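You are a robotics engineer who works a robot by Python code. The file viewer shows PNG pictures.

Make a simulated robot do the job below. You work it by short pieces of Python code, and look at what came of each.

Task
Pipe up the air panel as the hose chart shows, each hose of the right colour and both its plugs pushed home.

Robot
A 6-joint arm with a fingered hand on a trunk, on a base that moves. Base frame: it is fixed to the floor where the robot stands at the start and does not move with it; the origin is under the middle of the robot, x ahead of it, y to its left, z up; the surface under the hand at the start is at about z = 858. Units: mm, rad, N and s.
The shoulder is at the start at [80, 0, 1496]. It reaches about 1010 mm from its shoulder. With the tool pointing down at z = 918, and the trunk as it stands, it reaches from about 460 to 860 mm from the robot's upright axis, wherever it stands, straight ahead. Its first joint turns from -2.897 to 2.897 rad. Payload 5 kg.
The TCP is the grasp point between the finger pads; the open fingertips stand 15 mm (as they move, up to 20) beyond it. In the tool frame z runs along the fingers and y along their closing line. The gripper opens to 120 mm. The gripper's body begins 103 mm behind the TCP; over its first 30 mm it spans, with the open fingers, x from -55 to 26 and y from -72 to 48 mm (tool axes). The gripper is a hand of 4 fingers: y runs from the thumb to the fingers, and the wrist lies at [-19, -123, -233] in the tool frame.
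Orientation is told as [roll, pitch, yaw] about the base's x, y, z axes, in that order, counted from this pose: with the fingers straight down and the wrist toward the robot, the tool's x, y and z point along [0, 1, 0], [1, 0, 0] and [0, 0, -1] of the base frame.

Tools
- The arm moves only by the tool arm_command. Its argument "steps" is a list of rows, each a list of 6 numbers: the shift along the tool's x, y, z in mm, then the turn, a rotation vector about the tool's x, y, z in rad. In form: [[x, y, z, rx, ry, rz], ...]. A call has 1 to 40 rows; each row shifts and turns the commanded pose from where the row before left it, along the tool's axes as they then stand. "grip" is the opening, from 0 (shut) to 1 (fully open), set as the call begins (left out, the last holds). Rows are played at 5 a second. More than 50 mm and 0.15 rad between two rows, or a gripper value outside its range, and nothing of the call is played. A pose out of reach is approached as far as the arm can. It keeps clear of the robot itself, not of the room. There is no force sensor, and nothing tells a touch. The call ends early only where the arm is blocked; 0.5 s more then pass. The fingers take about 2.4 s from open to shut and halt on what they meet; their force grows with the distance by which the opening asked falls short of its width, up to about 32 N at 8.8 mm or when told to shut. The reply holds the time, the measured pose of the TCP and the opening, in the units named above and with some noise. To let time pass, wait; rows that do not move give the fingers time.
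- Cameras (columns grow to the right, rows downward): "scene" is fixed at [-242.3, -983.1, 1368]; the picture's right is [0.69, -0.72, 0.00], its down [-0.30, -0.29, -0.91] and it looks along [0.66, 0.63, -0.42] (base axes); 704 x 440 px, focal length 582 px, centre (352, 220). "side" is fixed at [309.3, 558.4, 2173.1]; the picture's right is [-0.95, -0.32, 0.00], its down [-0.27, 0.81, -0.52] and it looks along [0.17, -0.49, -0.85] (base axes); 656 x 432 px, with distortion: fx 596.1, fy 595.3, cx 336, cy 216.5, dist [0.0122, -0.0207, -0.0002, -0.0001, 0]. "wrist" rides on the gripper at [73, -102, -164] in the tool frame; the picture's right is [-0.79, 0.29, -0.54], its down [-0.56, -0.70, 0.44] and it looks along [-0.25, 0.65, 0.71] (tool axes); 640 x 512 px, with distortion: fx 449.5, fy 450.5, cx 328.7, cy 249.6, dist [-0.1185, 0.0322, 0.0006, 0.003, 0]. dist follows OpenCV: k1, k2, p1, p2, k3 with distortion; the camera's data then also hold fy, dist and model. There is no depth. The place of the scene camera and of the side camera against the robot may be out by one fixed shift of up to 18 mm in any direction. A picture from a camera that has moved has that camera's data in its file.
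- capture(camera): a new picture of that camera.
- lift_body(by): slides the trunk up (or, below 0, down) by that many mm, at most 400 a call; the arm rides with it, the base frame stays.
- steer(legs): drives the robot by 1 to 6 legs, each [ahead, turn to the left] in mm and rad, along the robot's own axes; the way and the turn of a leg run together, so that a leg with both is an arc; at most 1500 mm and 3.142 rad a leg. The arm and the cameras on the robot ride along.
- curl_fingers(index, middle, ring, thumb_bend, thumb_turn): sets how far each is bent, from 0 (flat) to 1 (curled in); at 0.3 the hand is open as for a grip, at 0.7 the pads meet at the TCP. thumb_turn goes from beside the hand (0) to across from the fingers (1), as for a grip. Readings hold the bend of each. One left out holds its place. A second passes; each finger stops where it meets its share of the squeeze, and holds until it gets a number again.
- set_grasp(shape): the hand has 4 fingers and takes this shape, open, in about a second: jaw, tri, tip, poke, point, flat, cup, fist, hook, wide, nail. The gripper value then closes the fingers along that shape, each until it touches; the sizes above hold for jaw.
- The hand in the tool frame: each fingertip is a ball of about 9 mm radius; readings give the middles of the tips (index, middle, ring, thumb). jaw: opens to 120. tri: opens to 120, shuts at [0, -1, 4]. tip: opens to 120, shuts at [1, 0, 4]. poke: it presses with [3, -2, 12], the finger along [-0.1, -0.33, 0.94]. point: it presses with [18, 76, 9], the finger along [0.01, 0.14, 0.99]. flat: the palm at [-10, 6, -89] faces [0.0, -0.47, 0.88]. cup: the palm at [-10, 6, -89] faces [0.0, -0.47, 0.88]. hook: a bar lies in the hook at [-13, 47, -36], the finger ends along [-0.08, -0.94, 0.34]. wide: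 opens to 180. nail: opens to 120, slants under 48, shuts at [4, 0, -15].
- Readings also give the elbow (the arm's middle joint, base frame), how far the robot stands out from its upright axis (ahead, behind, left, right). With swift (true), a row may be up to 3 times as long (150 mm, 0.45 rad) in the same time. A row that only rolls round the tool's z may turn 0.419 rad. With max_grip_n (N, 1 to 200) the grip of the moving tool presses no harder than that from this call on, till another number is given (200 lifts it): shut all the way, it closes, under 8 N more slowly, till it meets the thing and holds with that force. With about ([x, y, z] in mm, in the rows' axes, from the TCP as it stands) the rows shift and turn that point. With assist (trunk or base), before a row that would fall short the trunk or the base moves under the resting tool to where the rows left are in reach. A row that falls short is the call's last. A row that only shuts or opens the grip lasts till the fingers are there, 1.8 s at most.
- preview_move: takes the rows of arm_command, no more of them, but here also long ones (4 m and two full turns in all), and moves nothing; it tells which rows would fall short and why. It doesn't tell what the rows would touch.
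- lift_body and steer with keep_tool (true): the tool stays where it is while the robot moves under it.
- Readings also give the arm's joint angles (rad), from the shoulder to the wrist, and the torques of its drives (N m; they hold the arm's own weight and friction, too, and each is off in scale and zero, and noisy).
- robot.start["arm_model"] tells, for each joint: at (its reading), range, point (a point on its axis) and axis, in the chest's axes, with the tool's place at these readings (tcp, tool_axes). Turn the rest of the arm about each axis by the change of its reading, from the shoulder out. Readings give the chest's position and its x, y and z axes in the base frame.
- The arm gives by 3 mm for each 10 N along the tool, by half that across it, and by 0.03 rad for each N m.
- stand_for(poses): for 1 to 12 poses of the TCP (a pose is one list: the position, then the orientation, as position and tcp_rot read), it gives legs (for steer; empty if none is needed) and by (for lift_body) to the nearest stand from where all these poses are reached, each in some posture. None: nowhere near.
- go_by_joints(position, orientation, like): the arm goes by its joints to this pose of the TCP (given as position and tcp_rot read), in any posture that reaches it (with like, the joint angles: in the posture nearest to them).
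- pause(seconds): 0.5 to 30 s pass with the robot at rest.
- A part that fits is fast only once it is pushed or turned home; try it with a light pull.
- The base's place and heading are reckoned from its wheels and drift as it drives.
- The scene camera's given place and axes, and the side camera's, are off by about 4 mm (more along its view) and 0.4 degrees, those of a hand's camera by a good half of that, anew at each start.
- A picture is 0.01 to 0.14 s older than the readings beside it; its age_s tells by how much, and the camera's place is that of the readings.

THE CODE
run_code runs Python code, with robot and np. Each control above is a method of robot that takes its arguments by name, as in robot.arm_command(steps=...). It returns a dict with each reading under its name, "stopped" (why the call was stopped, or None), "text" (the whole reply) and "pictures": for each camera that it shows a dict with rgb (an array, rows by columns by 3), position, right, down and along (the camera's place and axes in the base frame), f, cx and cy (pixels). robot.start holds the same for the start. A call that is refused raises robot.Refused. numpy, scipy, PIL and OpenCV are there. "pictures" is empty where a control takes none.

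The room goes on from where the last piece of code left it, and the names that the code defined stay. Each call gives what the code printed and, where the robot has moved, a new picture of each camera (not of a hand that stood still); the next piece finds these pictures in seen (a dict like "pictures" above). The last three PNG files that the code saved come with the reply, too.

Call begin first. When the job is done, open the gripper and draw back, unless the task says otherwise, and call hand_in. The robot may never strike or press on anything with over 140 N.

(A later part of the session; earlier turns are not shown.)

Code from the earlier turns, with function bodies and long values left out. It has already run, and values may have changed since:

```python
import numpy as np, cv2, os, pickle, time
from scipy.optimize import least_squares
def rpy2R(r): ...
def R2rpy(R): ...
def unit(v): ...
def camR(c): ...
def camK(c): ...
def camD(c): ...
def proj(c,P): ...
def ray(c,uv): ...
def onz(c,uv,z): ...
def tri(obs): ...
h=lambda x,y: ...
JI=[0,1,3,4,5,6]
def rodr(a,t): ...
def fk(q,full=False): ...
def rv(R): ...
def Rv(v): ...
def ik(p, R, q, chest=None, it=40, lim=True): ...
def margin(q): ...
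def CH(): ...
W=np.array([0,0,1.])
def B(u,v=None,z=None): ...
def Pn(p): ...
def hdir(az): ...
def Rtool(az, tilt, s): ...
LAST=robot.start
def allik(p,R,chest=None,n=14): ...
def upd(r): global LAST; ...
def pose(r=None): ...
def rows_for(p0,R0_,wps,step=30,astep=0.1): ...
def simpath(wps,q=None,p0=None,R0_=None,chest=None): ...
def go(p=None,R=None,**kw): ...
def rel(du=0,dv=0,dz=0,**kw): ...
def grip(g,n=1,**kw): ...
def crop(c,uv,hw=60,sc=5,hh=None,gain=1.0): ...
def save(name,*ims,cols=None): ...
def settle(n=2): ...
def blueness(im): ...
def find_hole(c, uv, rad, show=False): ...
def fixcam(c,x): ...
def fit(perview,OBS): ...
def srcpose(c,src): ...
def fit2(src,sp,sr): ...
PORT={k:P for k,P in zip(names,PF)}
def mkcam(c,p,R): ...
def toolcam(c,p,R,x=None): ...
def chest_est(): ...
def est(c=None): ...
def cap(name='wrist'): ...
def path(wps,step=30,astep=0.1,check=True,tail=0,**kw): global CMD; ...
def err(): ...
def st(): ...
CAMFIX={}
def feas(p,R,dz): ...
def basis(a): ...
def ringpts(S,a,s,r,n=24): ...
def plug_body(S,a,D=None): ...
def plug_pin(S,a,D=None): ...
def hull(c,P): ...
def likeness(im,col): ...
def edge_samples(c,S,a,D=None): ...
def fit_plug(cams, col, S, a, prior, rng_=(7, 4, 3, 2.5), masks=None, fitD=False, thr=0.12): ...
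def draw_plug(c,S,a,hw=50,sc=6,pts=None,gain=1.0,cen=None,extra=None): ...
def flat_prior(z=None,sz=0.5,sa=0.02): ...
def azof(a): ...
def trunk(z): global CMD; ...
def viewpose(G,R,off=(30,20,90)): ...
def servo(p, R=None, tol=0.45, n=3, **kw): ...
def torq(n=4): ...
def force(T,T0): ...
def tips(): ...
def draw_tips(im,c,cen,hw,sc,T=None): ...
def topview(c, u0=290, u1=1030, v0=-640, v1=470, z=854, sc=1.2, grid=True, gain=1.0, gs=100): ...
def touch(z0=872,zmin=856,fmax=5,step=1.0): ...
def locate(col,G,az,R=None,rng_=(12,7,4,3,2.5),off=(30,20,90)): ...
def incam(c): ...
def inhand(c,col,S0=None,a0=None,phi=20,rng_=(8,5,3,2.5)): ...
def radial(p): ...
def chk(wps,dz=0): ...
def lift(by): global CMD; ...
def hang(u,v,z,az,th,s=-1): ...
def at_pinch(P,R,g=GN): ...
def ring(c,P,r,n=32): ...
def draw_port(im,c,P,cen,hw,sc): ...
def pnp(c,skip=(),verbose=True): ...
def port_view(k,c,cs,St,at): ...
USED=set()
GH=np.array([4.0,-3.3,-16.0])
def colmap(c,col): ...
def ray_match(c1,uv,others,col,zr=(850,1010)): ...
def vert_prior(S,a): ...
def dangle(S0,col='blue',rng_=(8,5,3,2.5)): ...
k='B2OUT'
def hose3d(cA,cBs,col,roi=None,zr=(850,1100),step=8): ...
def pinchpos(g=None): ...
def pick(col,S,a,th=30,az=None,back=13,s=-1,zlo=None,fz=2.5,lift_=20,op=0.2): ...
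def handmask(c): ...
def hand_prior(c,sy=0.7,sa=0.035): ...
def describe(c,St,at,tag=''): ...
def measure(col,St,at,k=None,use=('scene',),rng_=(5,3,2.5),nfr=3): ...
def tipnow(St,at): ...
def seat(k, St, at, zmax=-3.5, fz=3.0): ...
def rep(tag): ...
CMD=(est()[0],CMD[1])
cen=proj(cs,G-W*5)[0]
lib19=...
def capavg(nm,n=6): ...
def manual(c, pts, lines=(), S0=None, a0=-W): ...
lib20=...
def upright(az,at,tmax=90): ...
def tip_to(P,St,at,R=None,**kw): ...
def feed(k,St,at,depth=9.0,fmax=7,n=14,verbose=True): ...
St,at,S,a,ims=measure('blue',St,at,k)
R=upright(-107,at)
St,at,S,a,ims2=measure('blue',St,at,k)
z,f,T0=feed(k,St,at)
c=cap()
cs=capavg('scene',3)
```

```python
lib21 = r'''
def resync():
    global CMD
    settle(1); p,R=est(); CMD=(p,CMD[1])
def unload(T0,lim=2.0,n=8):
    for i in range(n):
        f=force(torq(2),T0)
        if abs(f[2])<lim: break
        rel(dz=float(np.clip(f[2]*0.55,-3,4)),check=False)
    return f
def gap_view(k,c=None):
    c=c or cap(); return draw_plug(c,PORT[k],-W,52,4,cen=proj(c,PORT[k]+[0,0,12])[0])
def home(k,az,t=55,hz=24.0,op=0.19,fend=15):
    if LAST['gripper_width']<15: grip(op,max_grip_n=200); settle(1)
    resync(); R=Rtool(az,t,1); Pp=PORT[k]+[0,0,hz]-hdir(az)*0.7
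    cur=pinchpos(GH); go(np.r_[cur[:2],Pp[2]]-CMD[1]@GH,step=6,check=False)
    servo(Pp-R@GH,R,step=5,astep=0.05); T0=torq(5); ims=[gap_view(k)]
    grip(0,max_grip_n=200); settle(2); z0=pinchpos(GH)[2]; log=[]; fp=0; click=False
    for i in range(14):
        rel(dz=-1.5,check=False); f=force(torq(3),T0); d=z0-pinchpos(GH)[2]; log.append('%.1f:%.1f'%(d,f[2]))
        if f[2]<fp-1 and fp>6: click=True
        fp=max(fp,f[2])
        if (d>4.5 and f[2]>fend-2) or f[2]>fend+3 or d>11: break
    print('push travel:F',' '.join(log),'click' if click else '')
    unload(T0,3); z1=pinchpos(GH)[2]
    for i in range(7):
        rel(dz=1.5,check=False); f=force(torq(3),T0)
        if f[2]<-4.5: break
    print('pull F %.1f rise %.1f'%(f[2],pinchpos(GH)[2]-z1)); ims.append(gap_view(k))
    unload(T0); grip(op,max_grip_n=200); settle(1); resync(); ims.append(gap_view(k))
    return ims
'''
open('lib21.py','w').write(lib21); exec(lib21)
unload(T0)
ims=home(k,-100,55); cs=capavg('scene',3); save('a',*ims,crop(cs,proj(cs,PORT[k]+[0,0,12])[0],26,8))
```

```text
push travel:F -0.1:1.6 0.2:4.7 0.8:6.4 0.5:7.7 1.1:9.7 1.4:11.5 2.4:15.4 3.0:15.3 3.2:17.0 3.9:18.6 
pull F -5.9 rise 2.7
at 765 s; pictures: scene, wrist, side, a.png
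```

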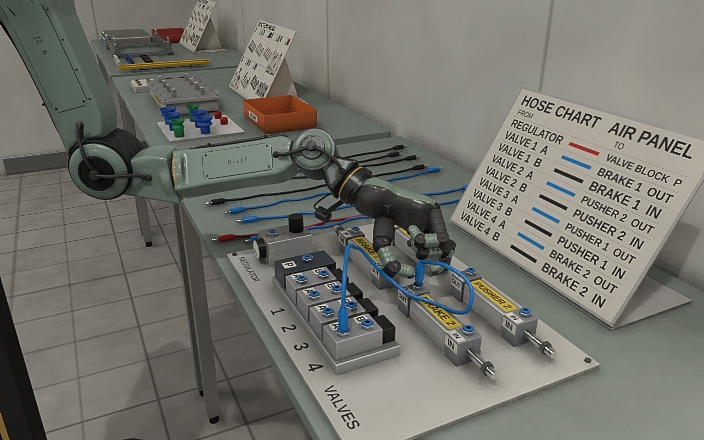

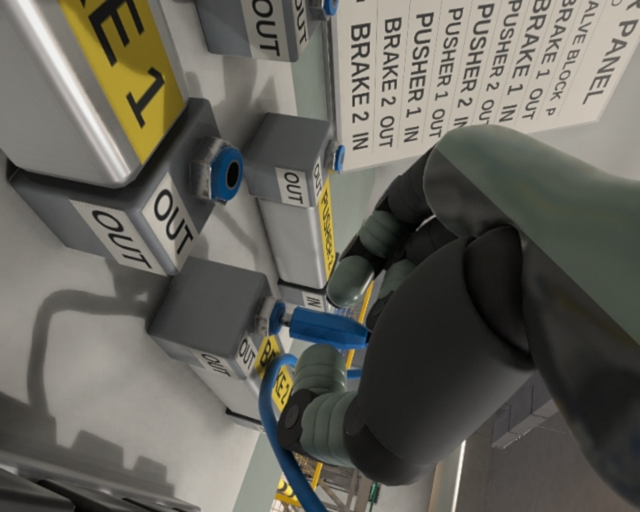

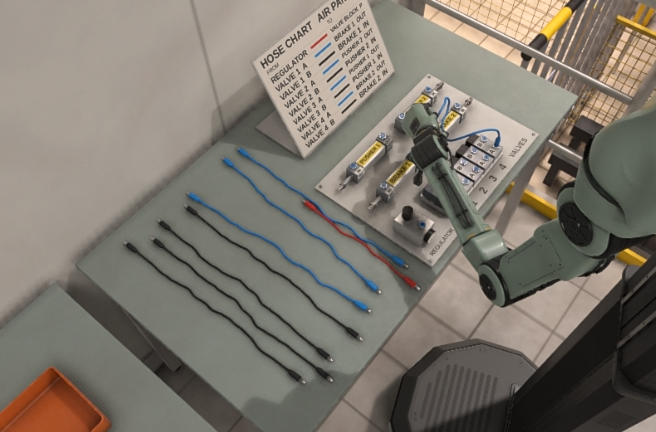

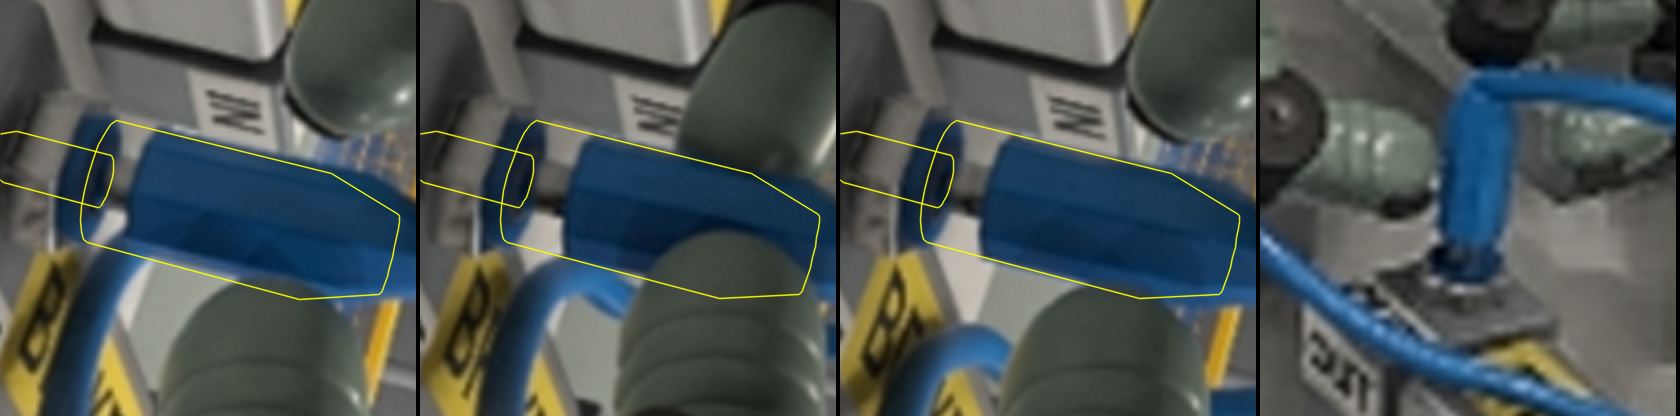

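```python
resync(); az=-100; R=Rtool(az,55,1); Pp=PORT[k]+[0,0,33]-hdir(az)*0.7
servo(Pp-R@GH,R,step=5); T0=torq(6); ims=[gap_view(k)]
grip(0,max_grip_n=200); settle(2); z0=pinchpos(GH)[2]; print(LAST['gripper_width'],force(torq(4),T0),Pn(pinchpos(GH)-PORT[k]),*tips())
for i in range(16):
    rel(dz=-1.5,check=False); f=force(torq(3),T0); print(Pn(pinchpos(GH)-PORT[k]),'F',f,'err',err()[0],LAST['gripper_width'])
    if i%3==2: ims.append(gap_view(k))
    if f[2]>25 or z0-pinchpos(GH)[2]>10: break
ims.append(gap_view(k)); save('a',*ims,cols=4)
```

```text
3.2 [0.61 0.98 1.7 ] [ 1.37  1.48 34.21] [  5.5   7.8 -14. ] [  1.7 -16.8 -17.3]
[ 1.41  1.37 33.59] F [0.46 1.66 3.76] err [ 1.24 -0.55  1.83] 2.4
[ 2.15  0.92 33.27] F [0.37 1.14 5.32] err [ 1.97 -1.    3.02] 2.4
[ 2.11  1.17 32.18] F [0.21 1.12 7.45] err [ 1.93 -0.74  3.43] 1.8
[ 2.68  1.88 31.82] F [0.81 0.17 8.78] err [ 2.54 -0.03  4.56] 2.2
[ 1.96  1.02 30.61] F [ 1.89 -0.18  9.8 ] err [ 1.81 -0.9   4.85] 2.2
[ 2.44  1.43 30.94] F [ 1.42 -1.04 10.18] err [ 2.31 -0.49  6.71] 2.2
[ 2.61  1.5  29.84] F [ 1.89 -0.64 11.53] err [ 2.47 -0.42  7.08] 2.2
[ 2.18  1.22 27.06] F [ 0.8   1.31 10.46] err [ 2.02 -0.7   5.8 ] 2.3
[ 2.56  1.5  26.2 ] F [-0.06  1.1  10.67] err [ 2.42 -0.41  6.45] 2.3
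[ 2.72  1.39 26.5 ] F [ 0.32  2.09 13.67] err [ 2.59 -0.53  8.27] 2.3
[ 2.67  1.41 25.93] F [ 0.47  1.15 14.76] err [ 2.54 -0.52  9.19] 2.8
[ 3.14  1.15 25.08] F [-1.35  1.17 17.48] err [ 3.03 -0.78  9.86] 2.5
[ 3.    1.23 24.89] F [-1.03  1.53 20.  ] err [ 2.89 -0.71 11.19] 2.9
[ 3.08  1.33 24.54] F [-1.22  1.96 21.82] err [ 2.97 -0.6  12.33] 2.9
[ 3.34  1.34 23.56] F [-0.62 -0.27 22.32] err [ 3.26 -0.6  12.86] 3.0
at 793 s; pictures: scene, wrist, side, a.png
```

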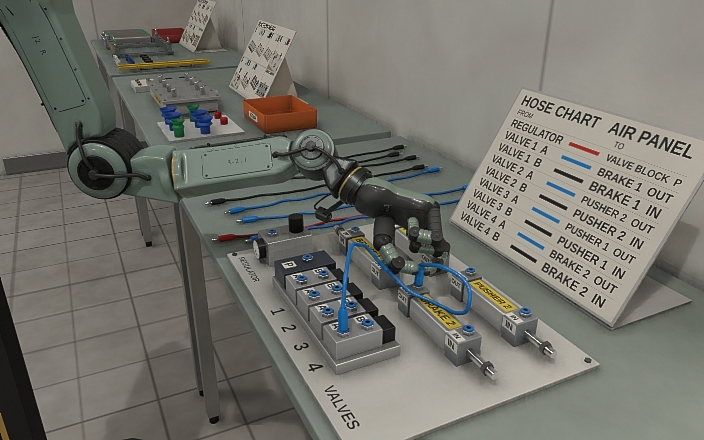

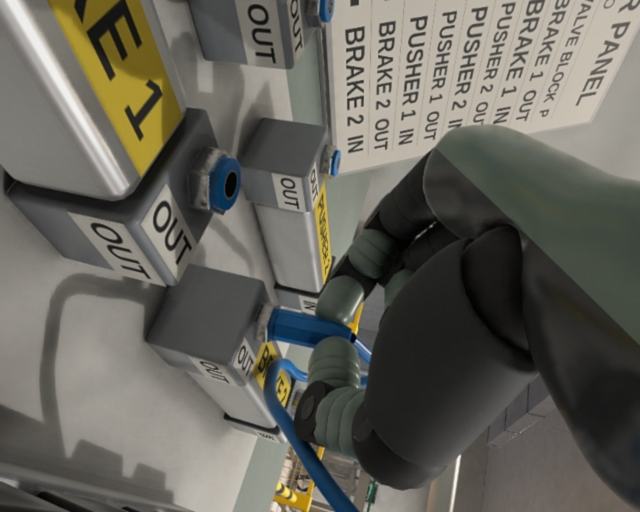

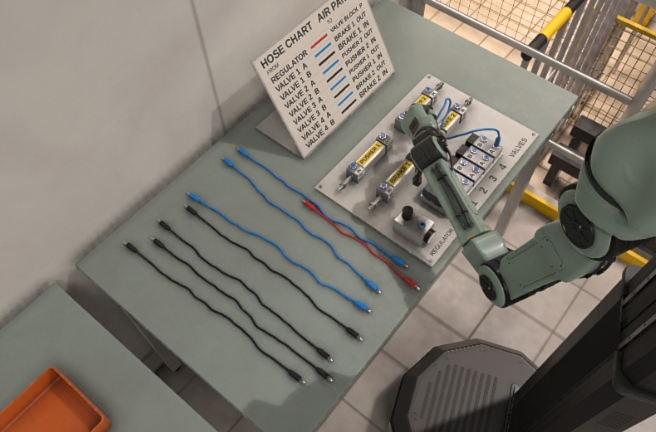

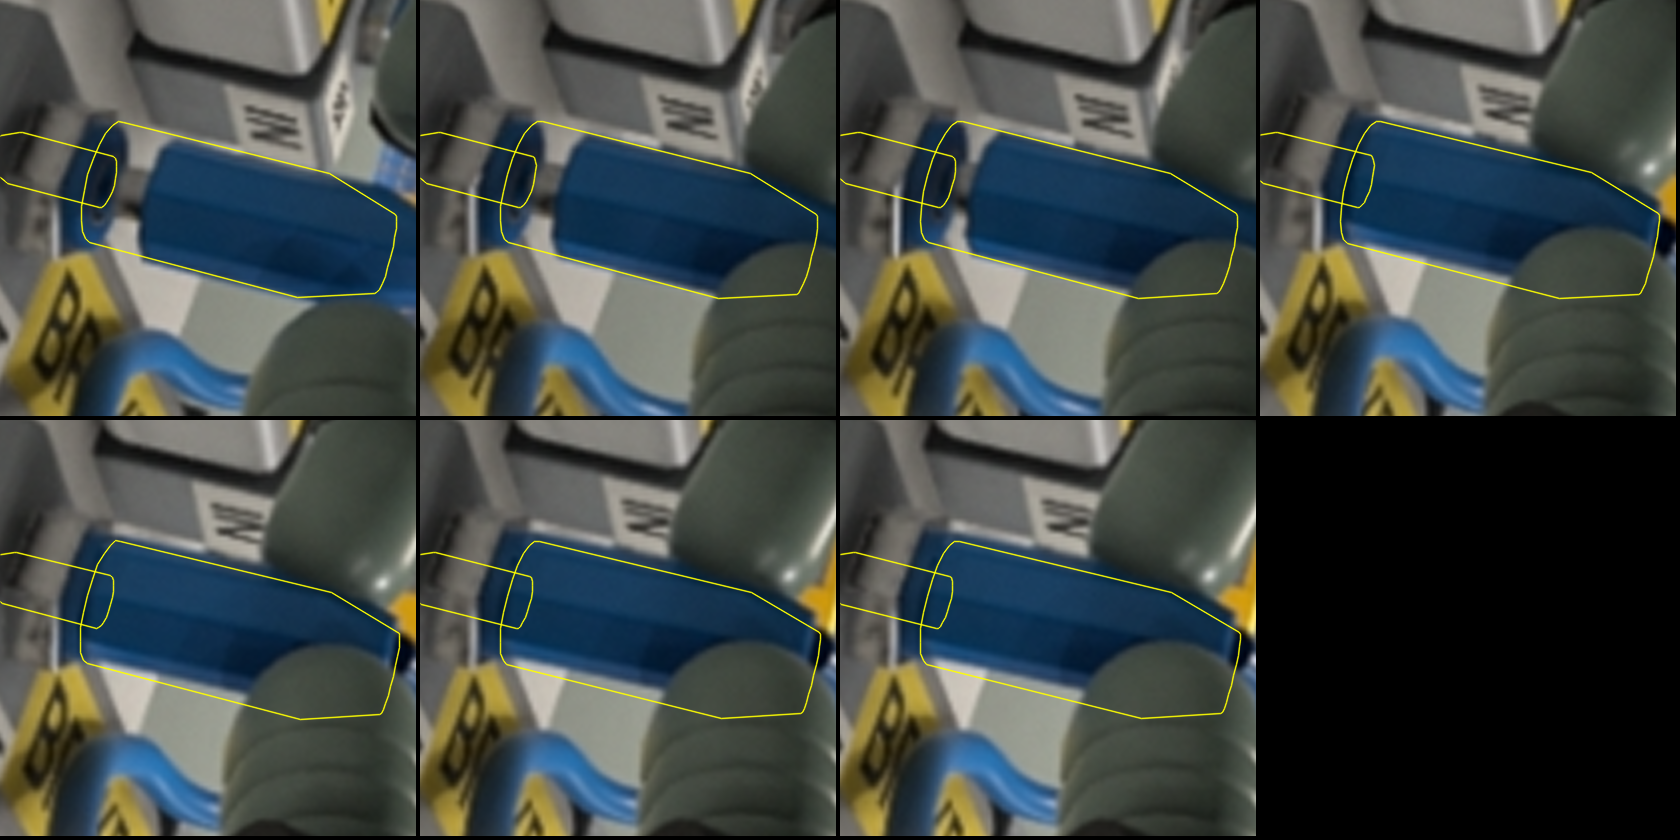

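```python
unload(T0,3); z1=pinchpos(GH)[2]
for i in range(7):
    rel(dz=1.5,check=False); f=force(torq(3),T0)
    if f[2]<-4.5: break
print('pull F %.1f rise %.1f'%(f[2],pinchpos(GH)[2]-z1)); i1=gap_view(k)
unload(T0); grip(0.2,max_grip_n=200); settle(1); resync(); USED.add(k)
go(CMD[0]-hdir(az)*30+[0,0,15],step=8); i2=gap_view(k)
go(CMD[0]-hdir(az)*60+[0,0,80],step=15)
go(*at_pinch(B(560,0,1080),Rtool(-90,15,1),GH),tail=2)
save('a',i1,i2)
lib21=lib21.replace("hz=24.0","hz=32.0").replace("if (d>4.5 and f[2]>fend-2) or f[2]>fend+3 or d>11: break","if (d>6.0 and f[2]>fend) or f[2]>fend+9 or d>12: break").replace("range(14)","range(17)"); open('lib21.py','w').write(lib21); exec(lib21)
```

```text
pull F -4.7 rise 2.0
at 811 s; pictures: scene, wrist, side, a.png
```

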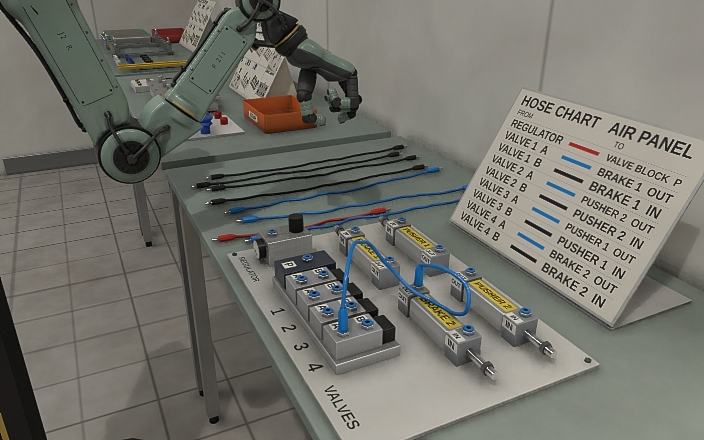

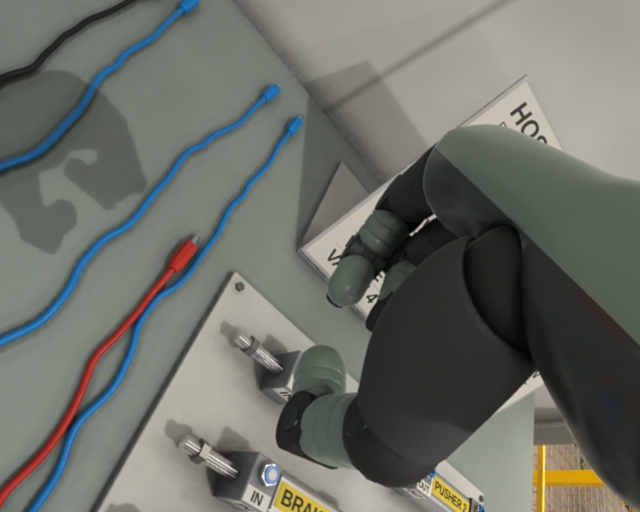

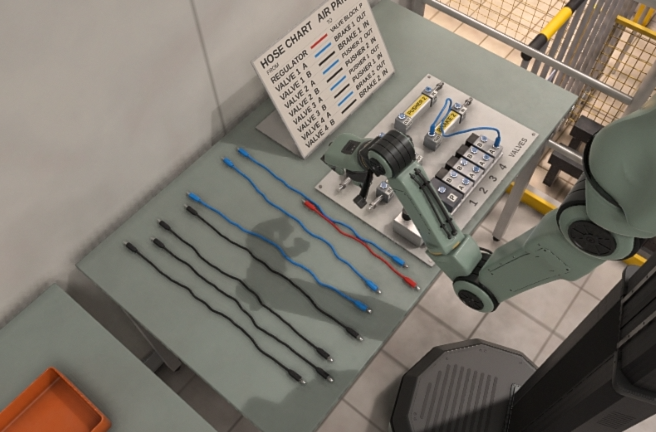

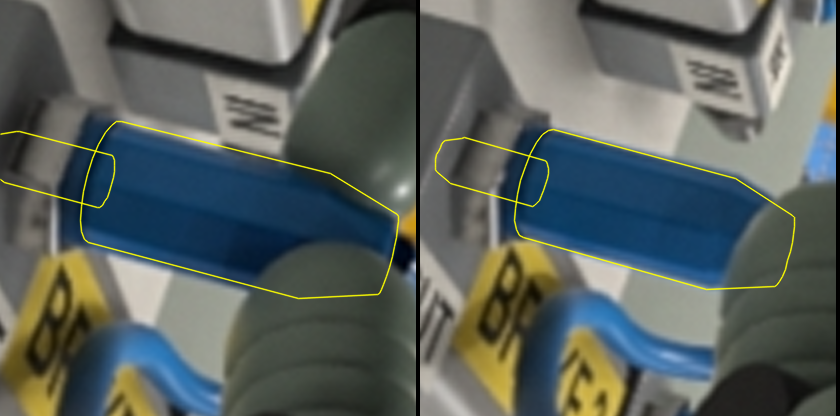

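```python
open('NOTES.txt','w').write('''libs lib1..lib21 exec order; frame Pn()/B() = panel (u,v,z). DONE: 4A-B2OUT (blue).
chart: REG-P red; 1A-B1OUT,2A-P2OUT,3A-P1OUT blue; 1B-B1IN,2B-P2IN,3B-P1IN,4B-B2IN black''')
cs=capavg('scene',8); ob=[]
for kk,P in PORT.items():
    if kk in USED: continue
    uv=proj(cs,P)[0]; im=crop(cs,uv,4,10).astype(float); b=im[...,2]; yy,xx=np.mgrid[:80,:80]
    w=np.clip(np.percentile(b,12)+8-b,0,None)*np.exp(-((xx-40)**2/900+(yy-40)**2/400))*((xx-40)**2/900+(yy-38)**2/330<1)
    ob.append((kk,uv+np.array([(w*xx).sum(),(w*yy).sum()])/w.sum()/10-4))
print([(kk,(u-proj(cs,PORT[kk])[0]).round(1).tolist()) for kk,u in ob])
for nm,G,az in (('k4',B(379,215,860),180),('k1',B(417,375,860),180),('b2',B(417,90,860),180),('red',B(362,22,860),180)):
    for th in (0,12,22):
        R=Rtool(az,th,-1); f=feas(at_pinch(G,R)[0],R,0); print(nm,th,None if f is None else (f[0][JI],round(margin(f[0]),2),Pn(f[1]).round()))
```

```text
[('REG', [0.1, -0.9]), ('P', [-0.0, -0.8]), ('1A', [0.0, -0.7]), ('1B', [-0.0, -0.8]), ('2A', [0.0, -0.6]), ('2B', [-0.0, -0.8]), ('3A', [0.0, -0.5]), ('3B', [0.0, -0.5]), ('4B', [-0.0, -0.4]), ('B1IN', [-0.1, -0.7]), ('B1OUT', [-0.0, -1.1]), ('B2IN', [-0.1, -0.6]), ('P1IN', [0.7, 0.5]), ('P1OUT', [-0.1, -1.0]), ('P2OUT', [0.0, -1.2]), ('P2IN', [0.0, -0.9])]
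k4 0 (array([ 0.15, -0.12,  1.77,  0.63, -1.52, -1.36]), np.float64(0.49), array([  67.,   26., 1087.]))
k4 12 (array([ 0.17, -0.01,  1.63,  0.67, -1.67, -1.27]), np.float64(0.34), array([ 111.,   34., 1089.]))
k4 22 (array([ 0.19,  0.08,  1.48,  0.71, -1.77, -1.21]), np.float64(0.24), array([ 146.,   39., 1094.]))
k1 0 (array([-0.2 ,  0.12,  1.51,  0.56, -1.3 , -1.08]), np.float64(0.71), array([ 150.,   74., 1097.]))
k1 12 (array([-0.15,  0.22,  1.34,  0.66, -1.42, -1.05]), np.float64(0.59), array([ 187.,   89., 1108.]))
k1 22 (array([-0.12,  0.32,  1.17,  0.74, -1.5 , -1.03]), np.float64(0.51), array([ 221.,  101., 1121.]))
b2 0 (array([ 0.51, -0.03,  1.68,  0.65, -1.73, -1.65]), np.float64(0.27), array([ 103.,   23., 1088.]))
b2 12 (array([ 0.49,  0.08,  1.52,  0.64, -1.85, -1.54]), np.float64(0.15), array([ 147.,   17., 1094.]))
b2 22 (array([ 0.48,  0.18,  1.36,  0.64, -1.93, -1.46]), np.float64(0.08), array([ 184.,   13., 1102.]))
red 0 (array([ 0.74, -0.11,  1.77,  0.62, -1.87, -1.84]), np.float64(0.14), array([  69.,   30., 1087.]))
red 12 (array([ 0.69, -0.01,  1.63,  0.59, -1.98, -1.7 ]), np.float64(0.03), array([ 108.,   15., 1089.]))
red 22 None
at 811 s; pictures: none, as the robot has not moved
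```

```python
pc,Rc=CAMFIX['scene']; CAMFIX['scene']=(pc,Rc@Rv([-0.6/582,0,0])); cs2=cap('scene'); print(proj(cs2,PORT['2B'])-proj(cs,PORT['2B']))
lib22 = r'''
def look(col,G,az,th=22,off=(28,14,62),rng_=(12,7,4,3,2.5),zp=None,via=()):
    R=Rtool(az,th,-1); p=G-R@np.array(off,float)
    wps=list(via)+([(p+[0,0,45],R)] if CMD[0][2]>p[2]+45 else [])+[(p,R)]
    assert chk(wps+[at_pinch(G+[0,0,4],R)]); path(wps,tail=2)
    c=cap(); S,a,inf=fit_plug([c],col,G+hdir(az)*13,hdir(az),flat_prior(z=zp),rng_=rng_); print('plug',Pn(S),round(azof(a),1),inf['n'],inf['of'],inf['rms'])
    return S,a,draw_plug(c,S,a,52,4,inf['pts'][0],gain=1.5 if col=='black' else 1),c
'''
open('lib22.py','w').write(lib22); exec(lib22)
S,a,im,c=look('black',B(379,215,856.5),180,via=[at_pinch(B(480,150,1040),Rtool(140,10,-1))])
save('a',im,topview(c,310,480,120,330,sc=2.4,gs=50,gain=1.4))
```

```text
[[ 0.   -0.61]]
sim err 29.5 margin 0.00 jump 0.09 [ 0.19  0.08  1.61  0.73 -1.86 -1.13]
Traceback (most recent call last):
  File "code90", line 12, in <module>
    S,a,im,c=look('black',B(379,215,856.5),180,via=[at_pinch(B(480,150,1040),Rtool(140,10,-1))])
             ~~~~^^^^^^^^^^^^^^^^^^^^^^^^^^^^^^^^^^^^^^^^^^^^^^^^^^^^^^^^^^^^^^^^^^^^^^^^^^^^^^^
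AssertionError
at 811 s; pictures: none, as the robot has not moved
```

```python
go(*at_pinch(B(520,170,1000),Rtool(100,0,-1)))
trunk(1545)
S,a,im,c=look('black',B(379,215,856.5),180,via=[at_pinch(B(470,215,970),Rtool(150,10,-1))])
save('a',im,topview(c,310,480,120,330,sc=2.4,gs=50,gain=1.4))
```

```text
sim err 0.0 margin 0.11 jump 0.12 [ 0.19  0.11  1.3   0.7  -1.65 -1.31]
plug [364.1  217.77 856.53] -180.0 53 71 0.42
at 820 s; pictures: scene, wrist, side, a.png
```

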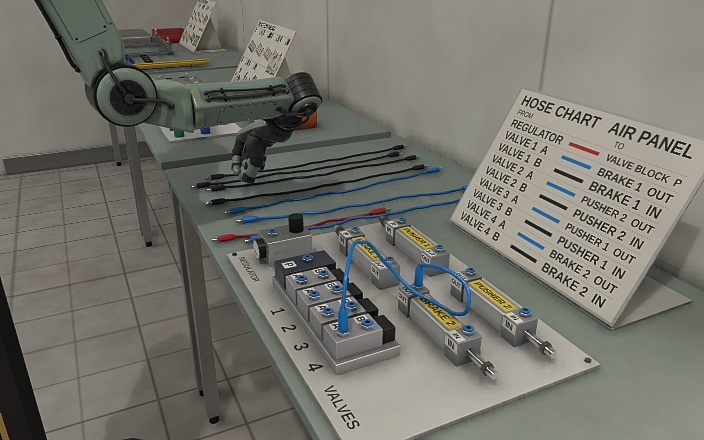

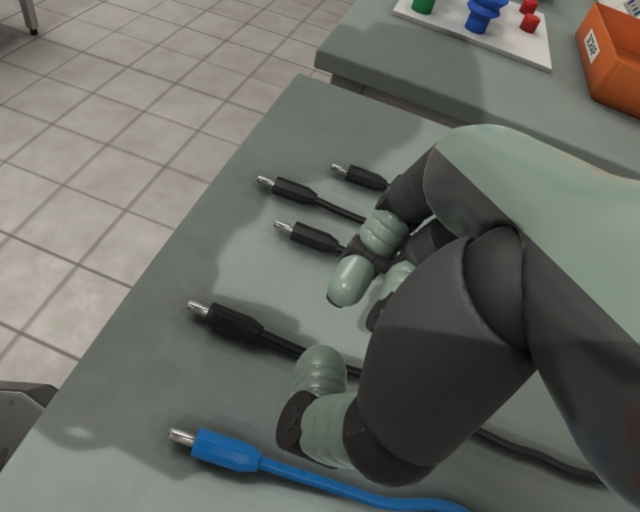

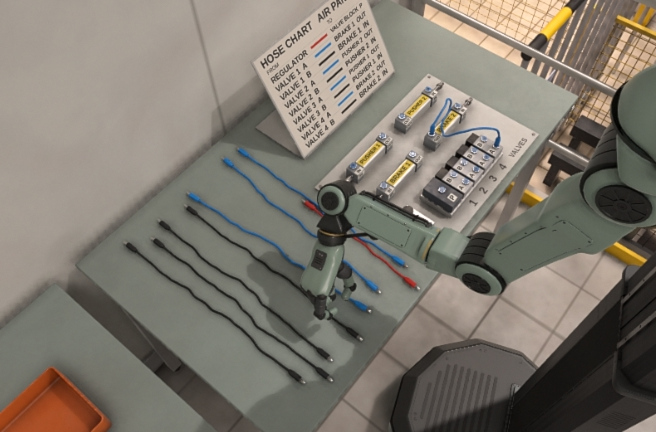

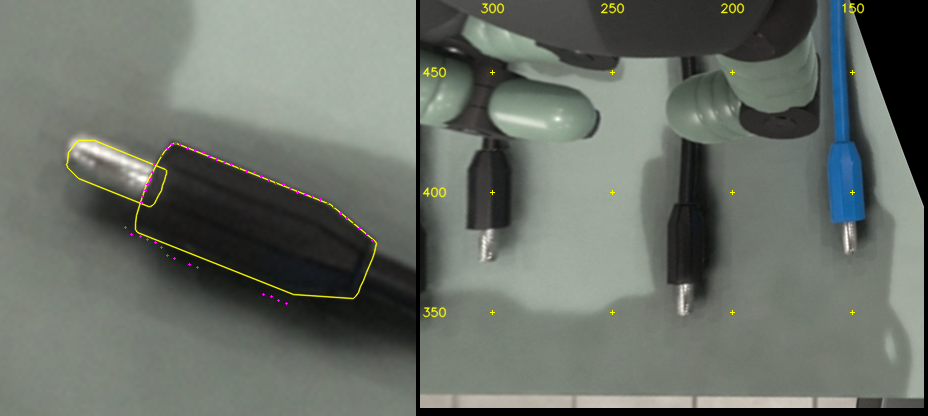

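```python
ims=pick('black',S,a,22,back=15)
c=cap(); pr,mid=hand_prior(c); at=np.array([np.cos(.38),-0.04,np.sin(.38)]); St=mid+at*15+np.array([-at[2],0,at[0]])*3.5
St,at,S,a,i2=measure('black',St,at,use=(),rng_=(6,4,2.5))
rel(dz=50,step=12,tail=2)
save('a',*[np.clip(i*1.5,0,255).astype(np.uint8) for i in ims+i2])
```

```text
down: pinch-plug [0.32 0.29 4.04] F [-0.74 -0.89  5.56]
w 7.8 F [-0.2  -1.07  4.76]
meas n50 rms0.42 S [15.46 -2.54 -4.06] phi 19.0 yaw -2.1 grip 14.5 off [-2.01 -0.2   5.79] w 5.7
at 836 s; pictures: scene, wrist, side, a.png
```

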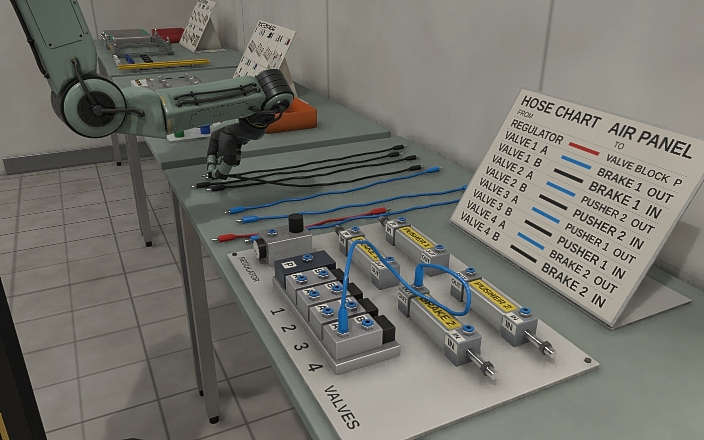

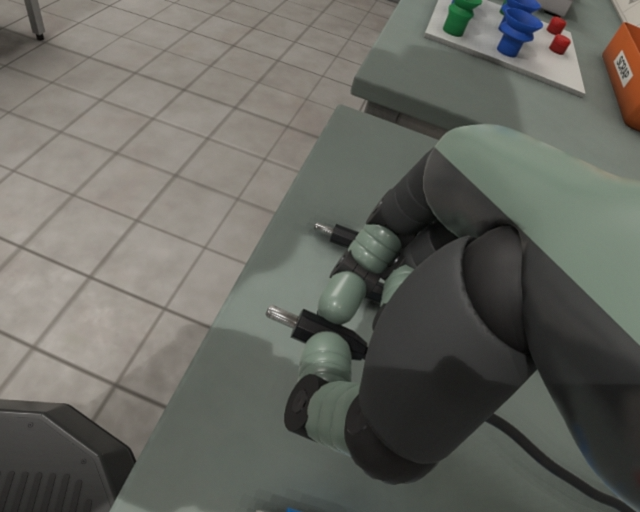

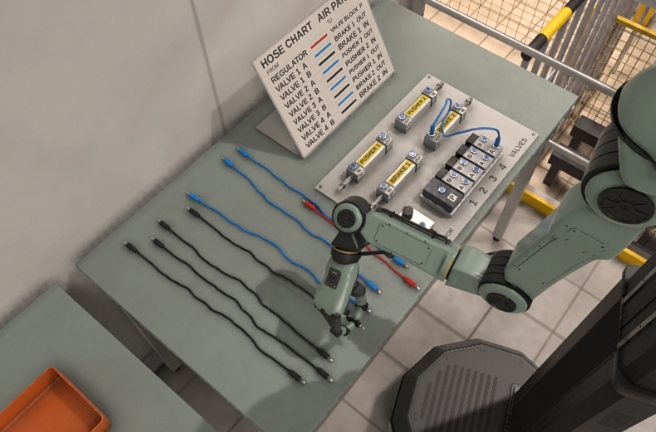

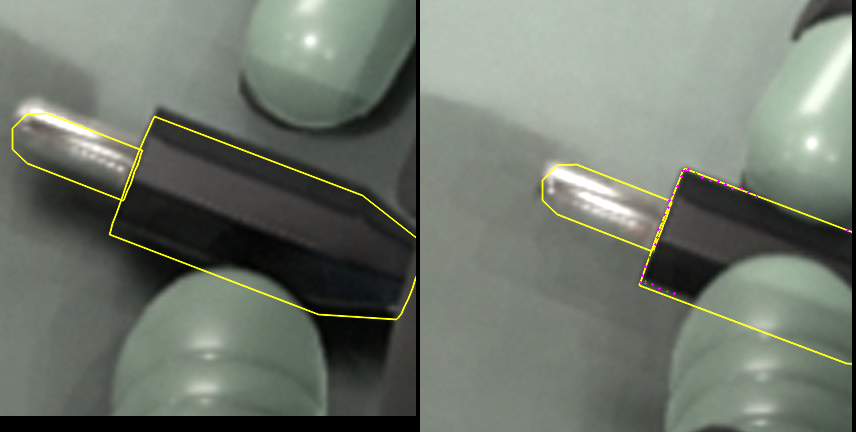

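```python
grip(0,max_grip_n=12)
wps=[at_pinch(B(470,215,1000),Rtool(150,5,-1)),at_pinch(B(560,200,1130),Rtool(95,25,-1))]
assert chk(wps); path(wps,step=15,astep=0.07,tail=2)
cs=capavg('scene',3); cd=cap('side'); G=pinchpos()
wps=[at_pinch(B(580,180,1170),Rtool(20,25,-1))]
assert chk(wps); path(wps,step=15,astep=0.08,tail=2)
cs2=capavg('scene',3); G2=pinchpos()
save('a',crop(cs,proj(cs,G)[0],45,5,gain=1.3),crop(cs2,proj(cs2,G2)[0],45,5,gain=1.3))
```

```text
sim err 0.0 margin 0.24 jump 0.10 [ 0.22  0.1   2.1   0.32 -1.5   0.29]
sim err 0.0 margin 0.11 jump 0.10 [-0.22  0.26  2.03 -0.77 -1.9   1.53]
at 846 s; pictures: scene, wrist, side, a.png
```

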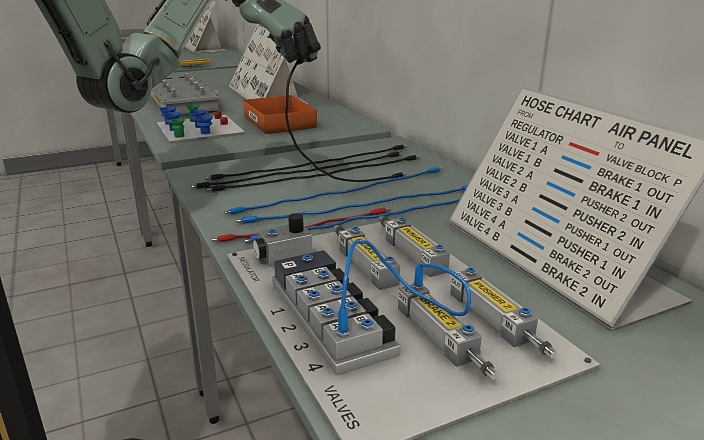

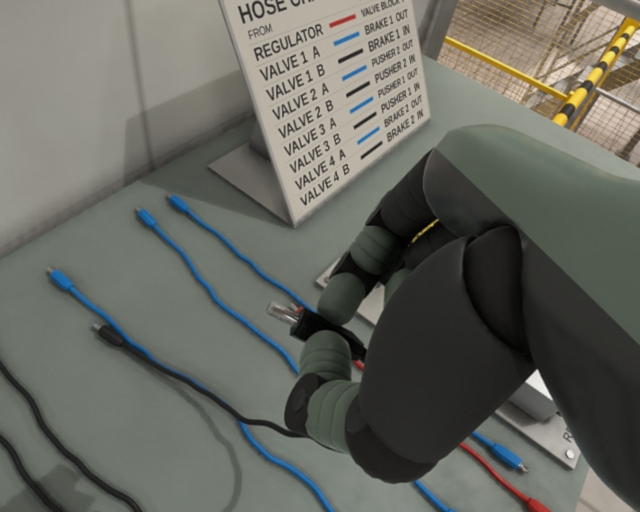

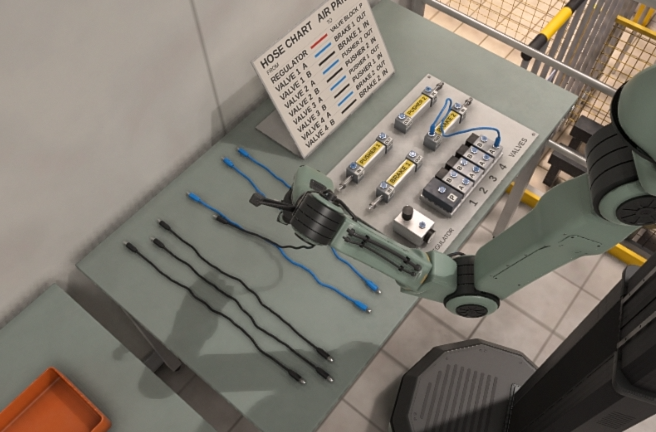

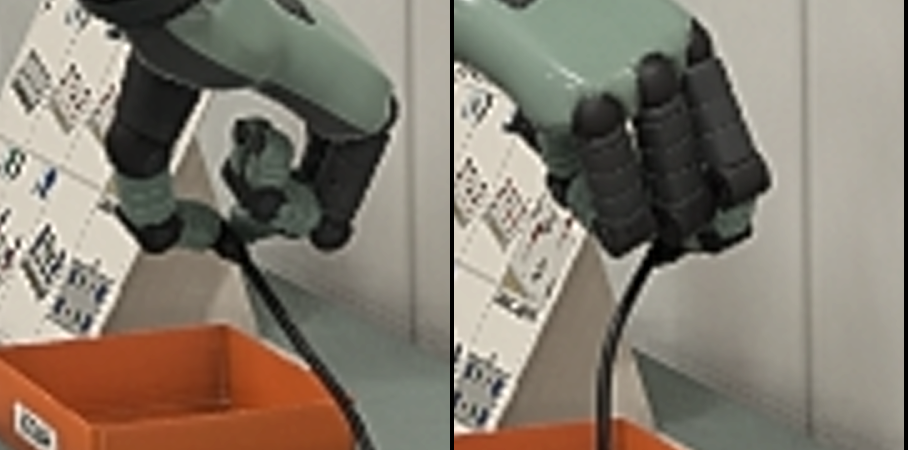

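```python
import glob
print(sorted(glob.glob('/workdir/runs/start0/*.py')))
st()
cs=cap('scene');cd=cap('side');cw=cap('wrist')
from PIL import Image
Image.fromarray(cs['rgb']).resize((1408,880),Image.LANCZOS).save('a.png')
Image.fromarray(cd['rgb']).resize((1312,864),Image.LANCZOS).save('b.png')
Image.fromarray(cw['rgb']).save('c.png')
```

```text
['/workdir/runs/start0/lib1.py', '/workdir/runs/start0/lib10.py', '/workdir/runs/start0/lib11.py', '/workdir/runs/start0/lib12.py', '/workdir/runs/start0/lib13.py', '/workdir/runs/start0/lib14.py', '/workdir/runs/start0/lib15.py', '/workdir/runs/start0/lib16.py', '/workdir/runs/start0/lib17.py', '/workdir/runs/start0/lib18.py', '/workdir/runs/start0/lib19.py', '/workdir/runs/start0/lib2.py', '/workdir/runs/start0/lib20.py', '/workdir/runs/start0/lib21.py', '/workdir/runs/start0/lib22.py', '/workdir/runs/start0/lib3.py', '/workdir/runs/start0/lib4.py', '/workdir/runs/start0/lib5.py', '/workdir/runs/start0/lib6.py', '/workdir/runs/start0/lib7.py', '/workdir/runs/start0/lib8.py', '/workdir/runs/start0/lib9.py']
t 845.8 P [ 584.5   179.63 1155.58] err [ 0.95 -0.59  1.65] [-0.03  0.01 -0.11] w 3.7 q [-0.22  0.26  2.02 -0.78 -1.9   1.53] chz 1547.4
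at 846 s; pictures: a.png, b.png, c.png
```

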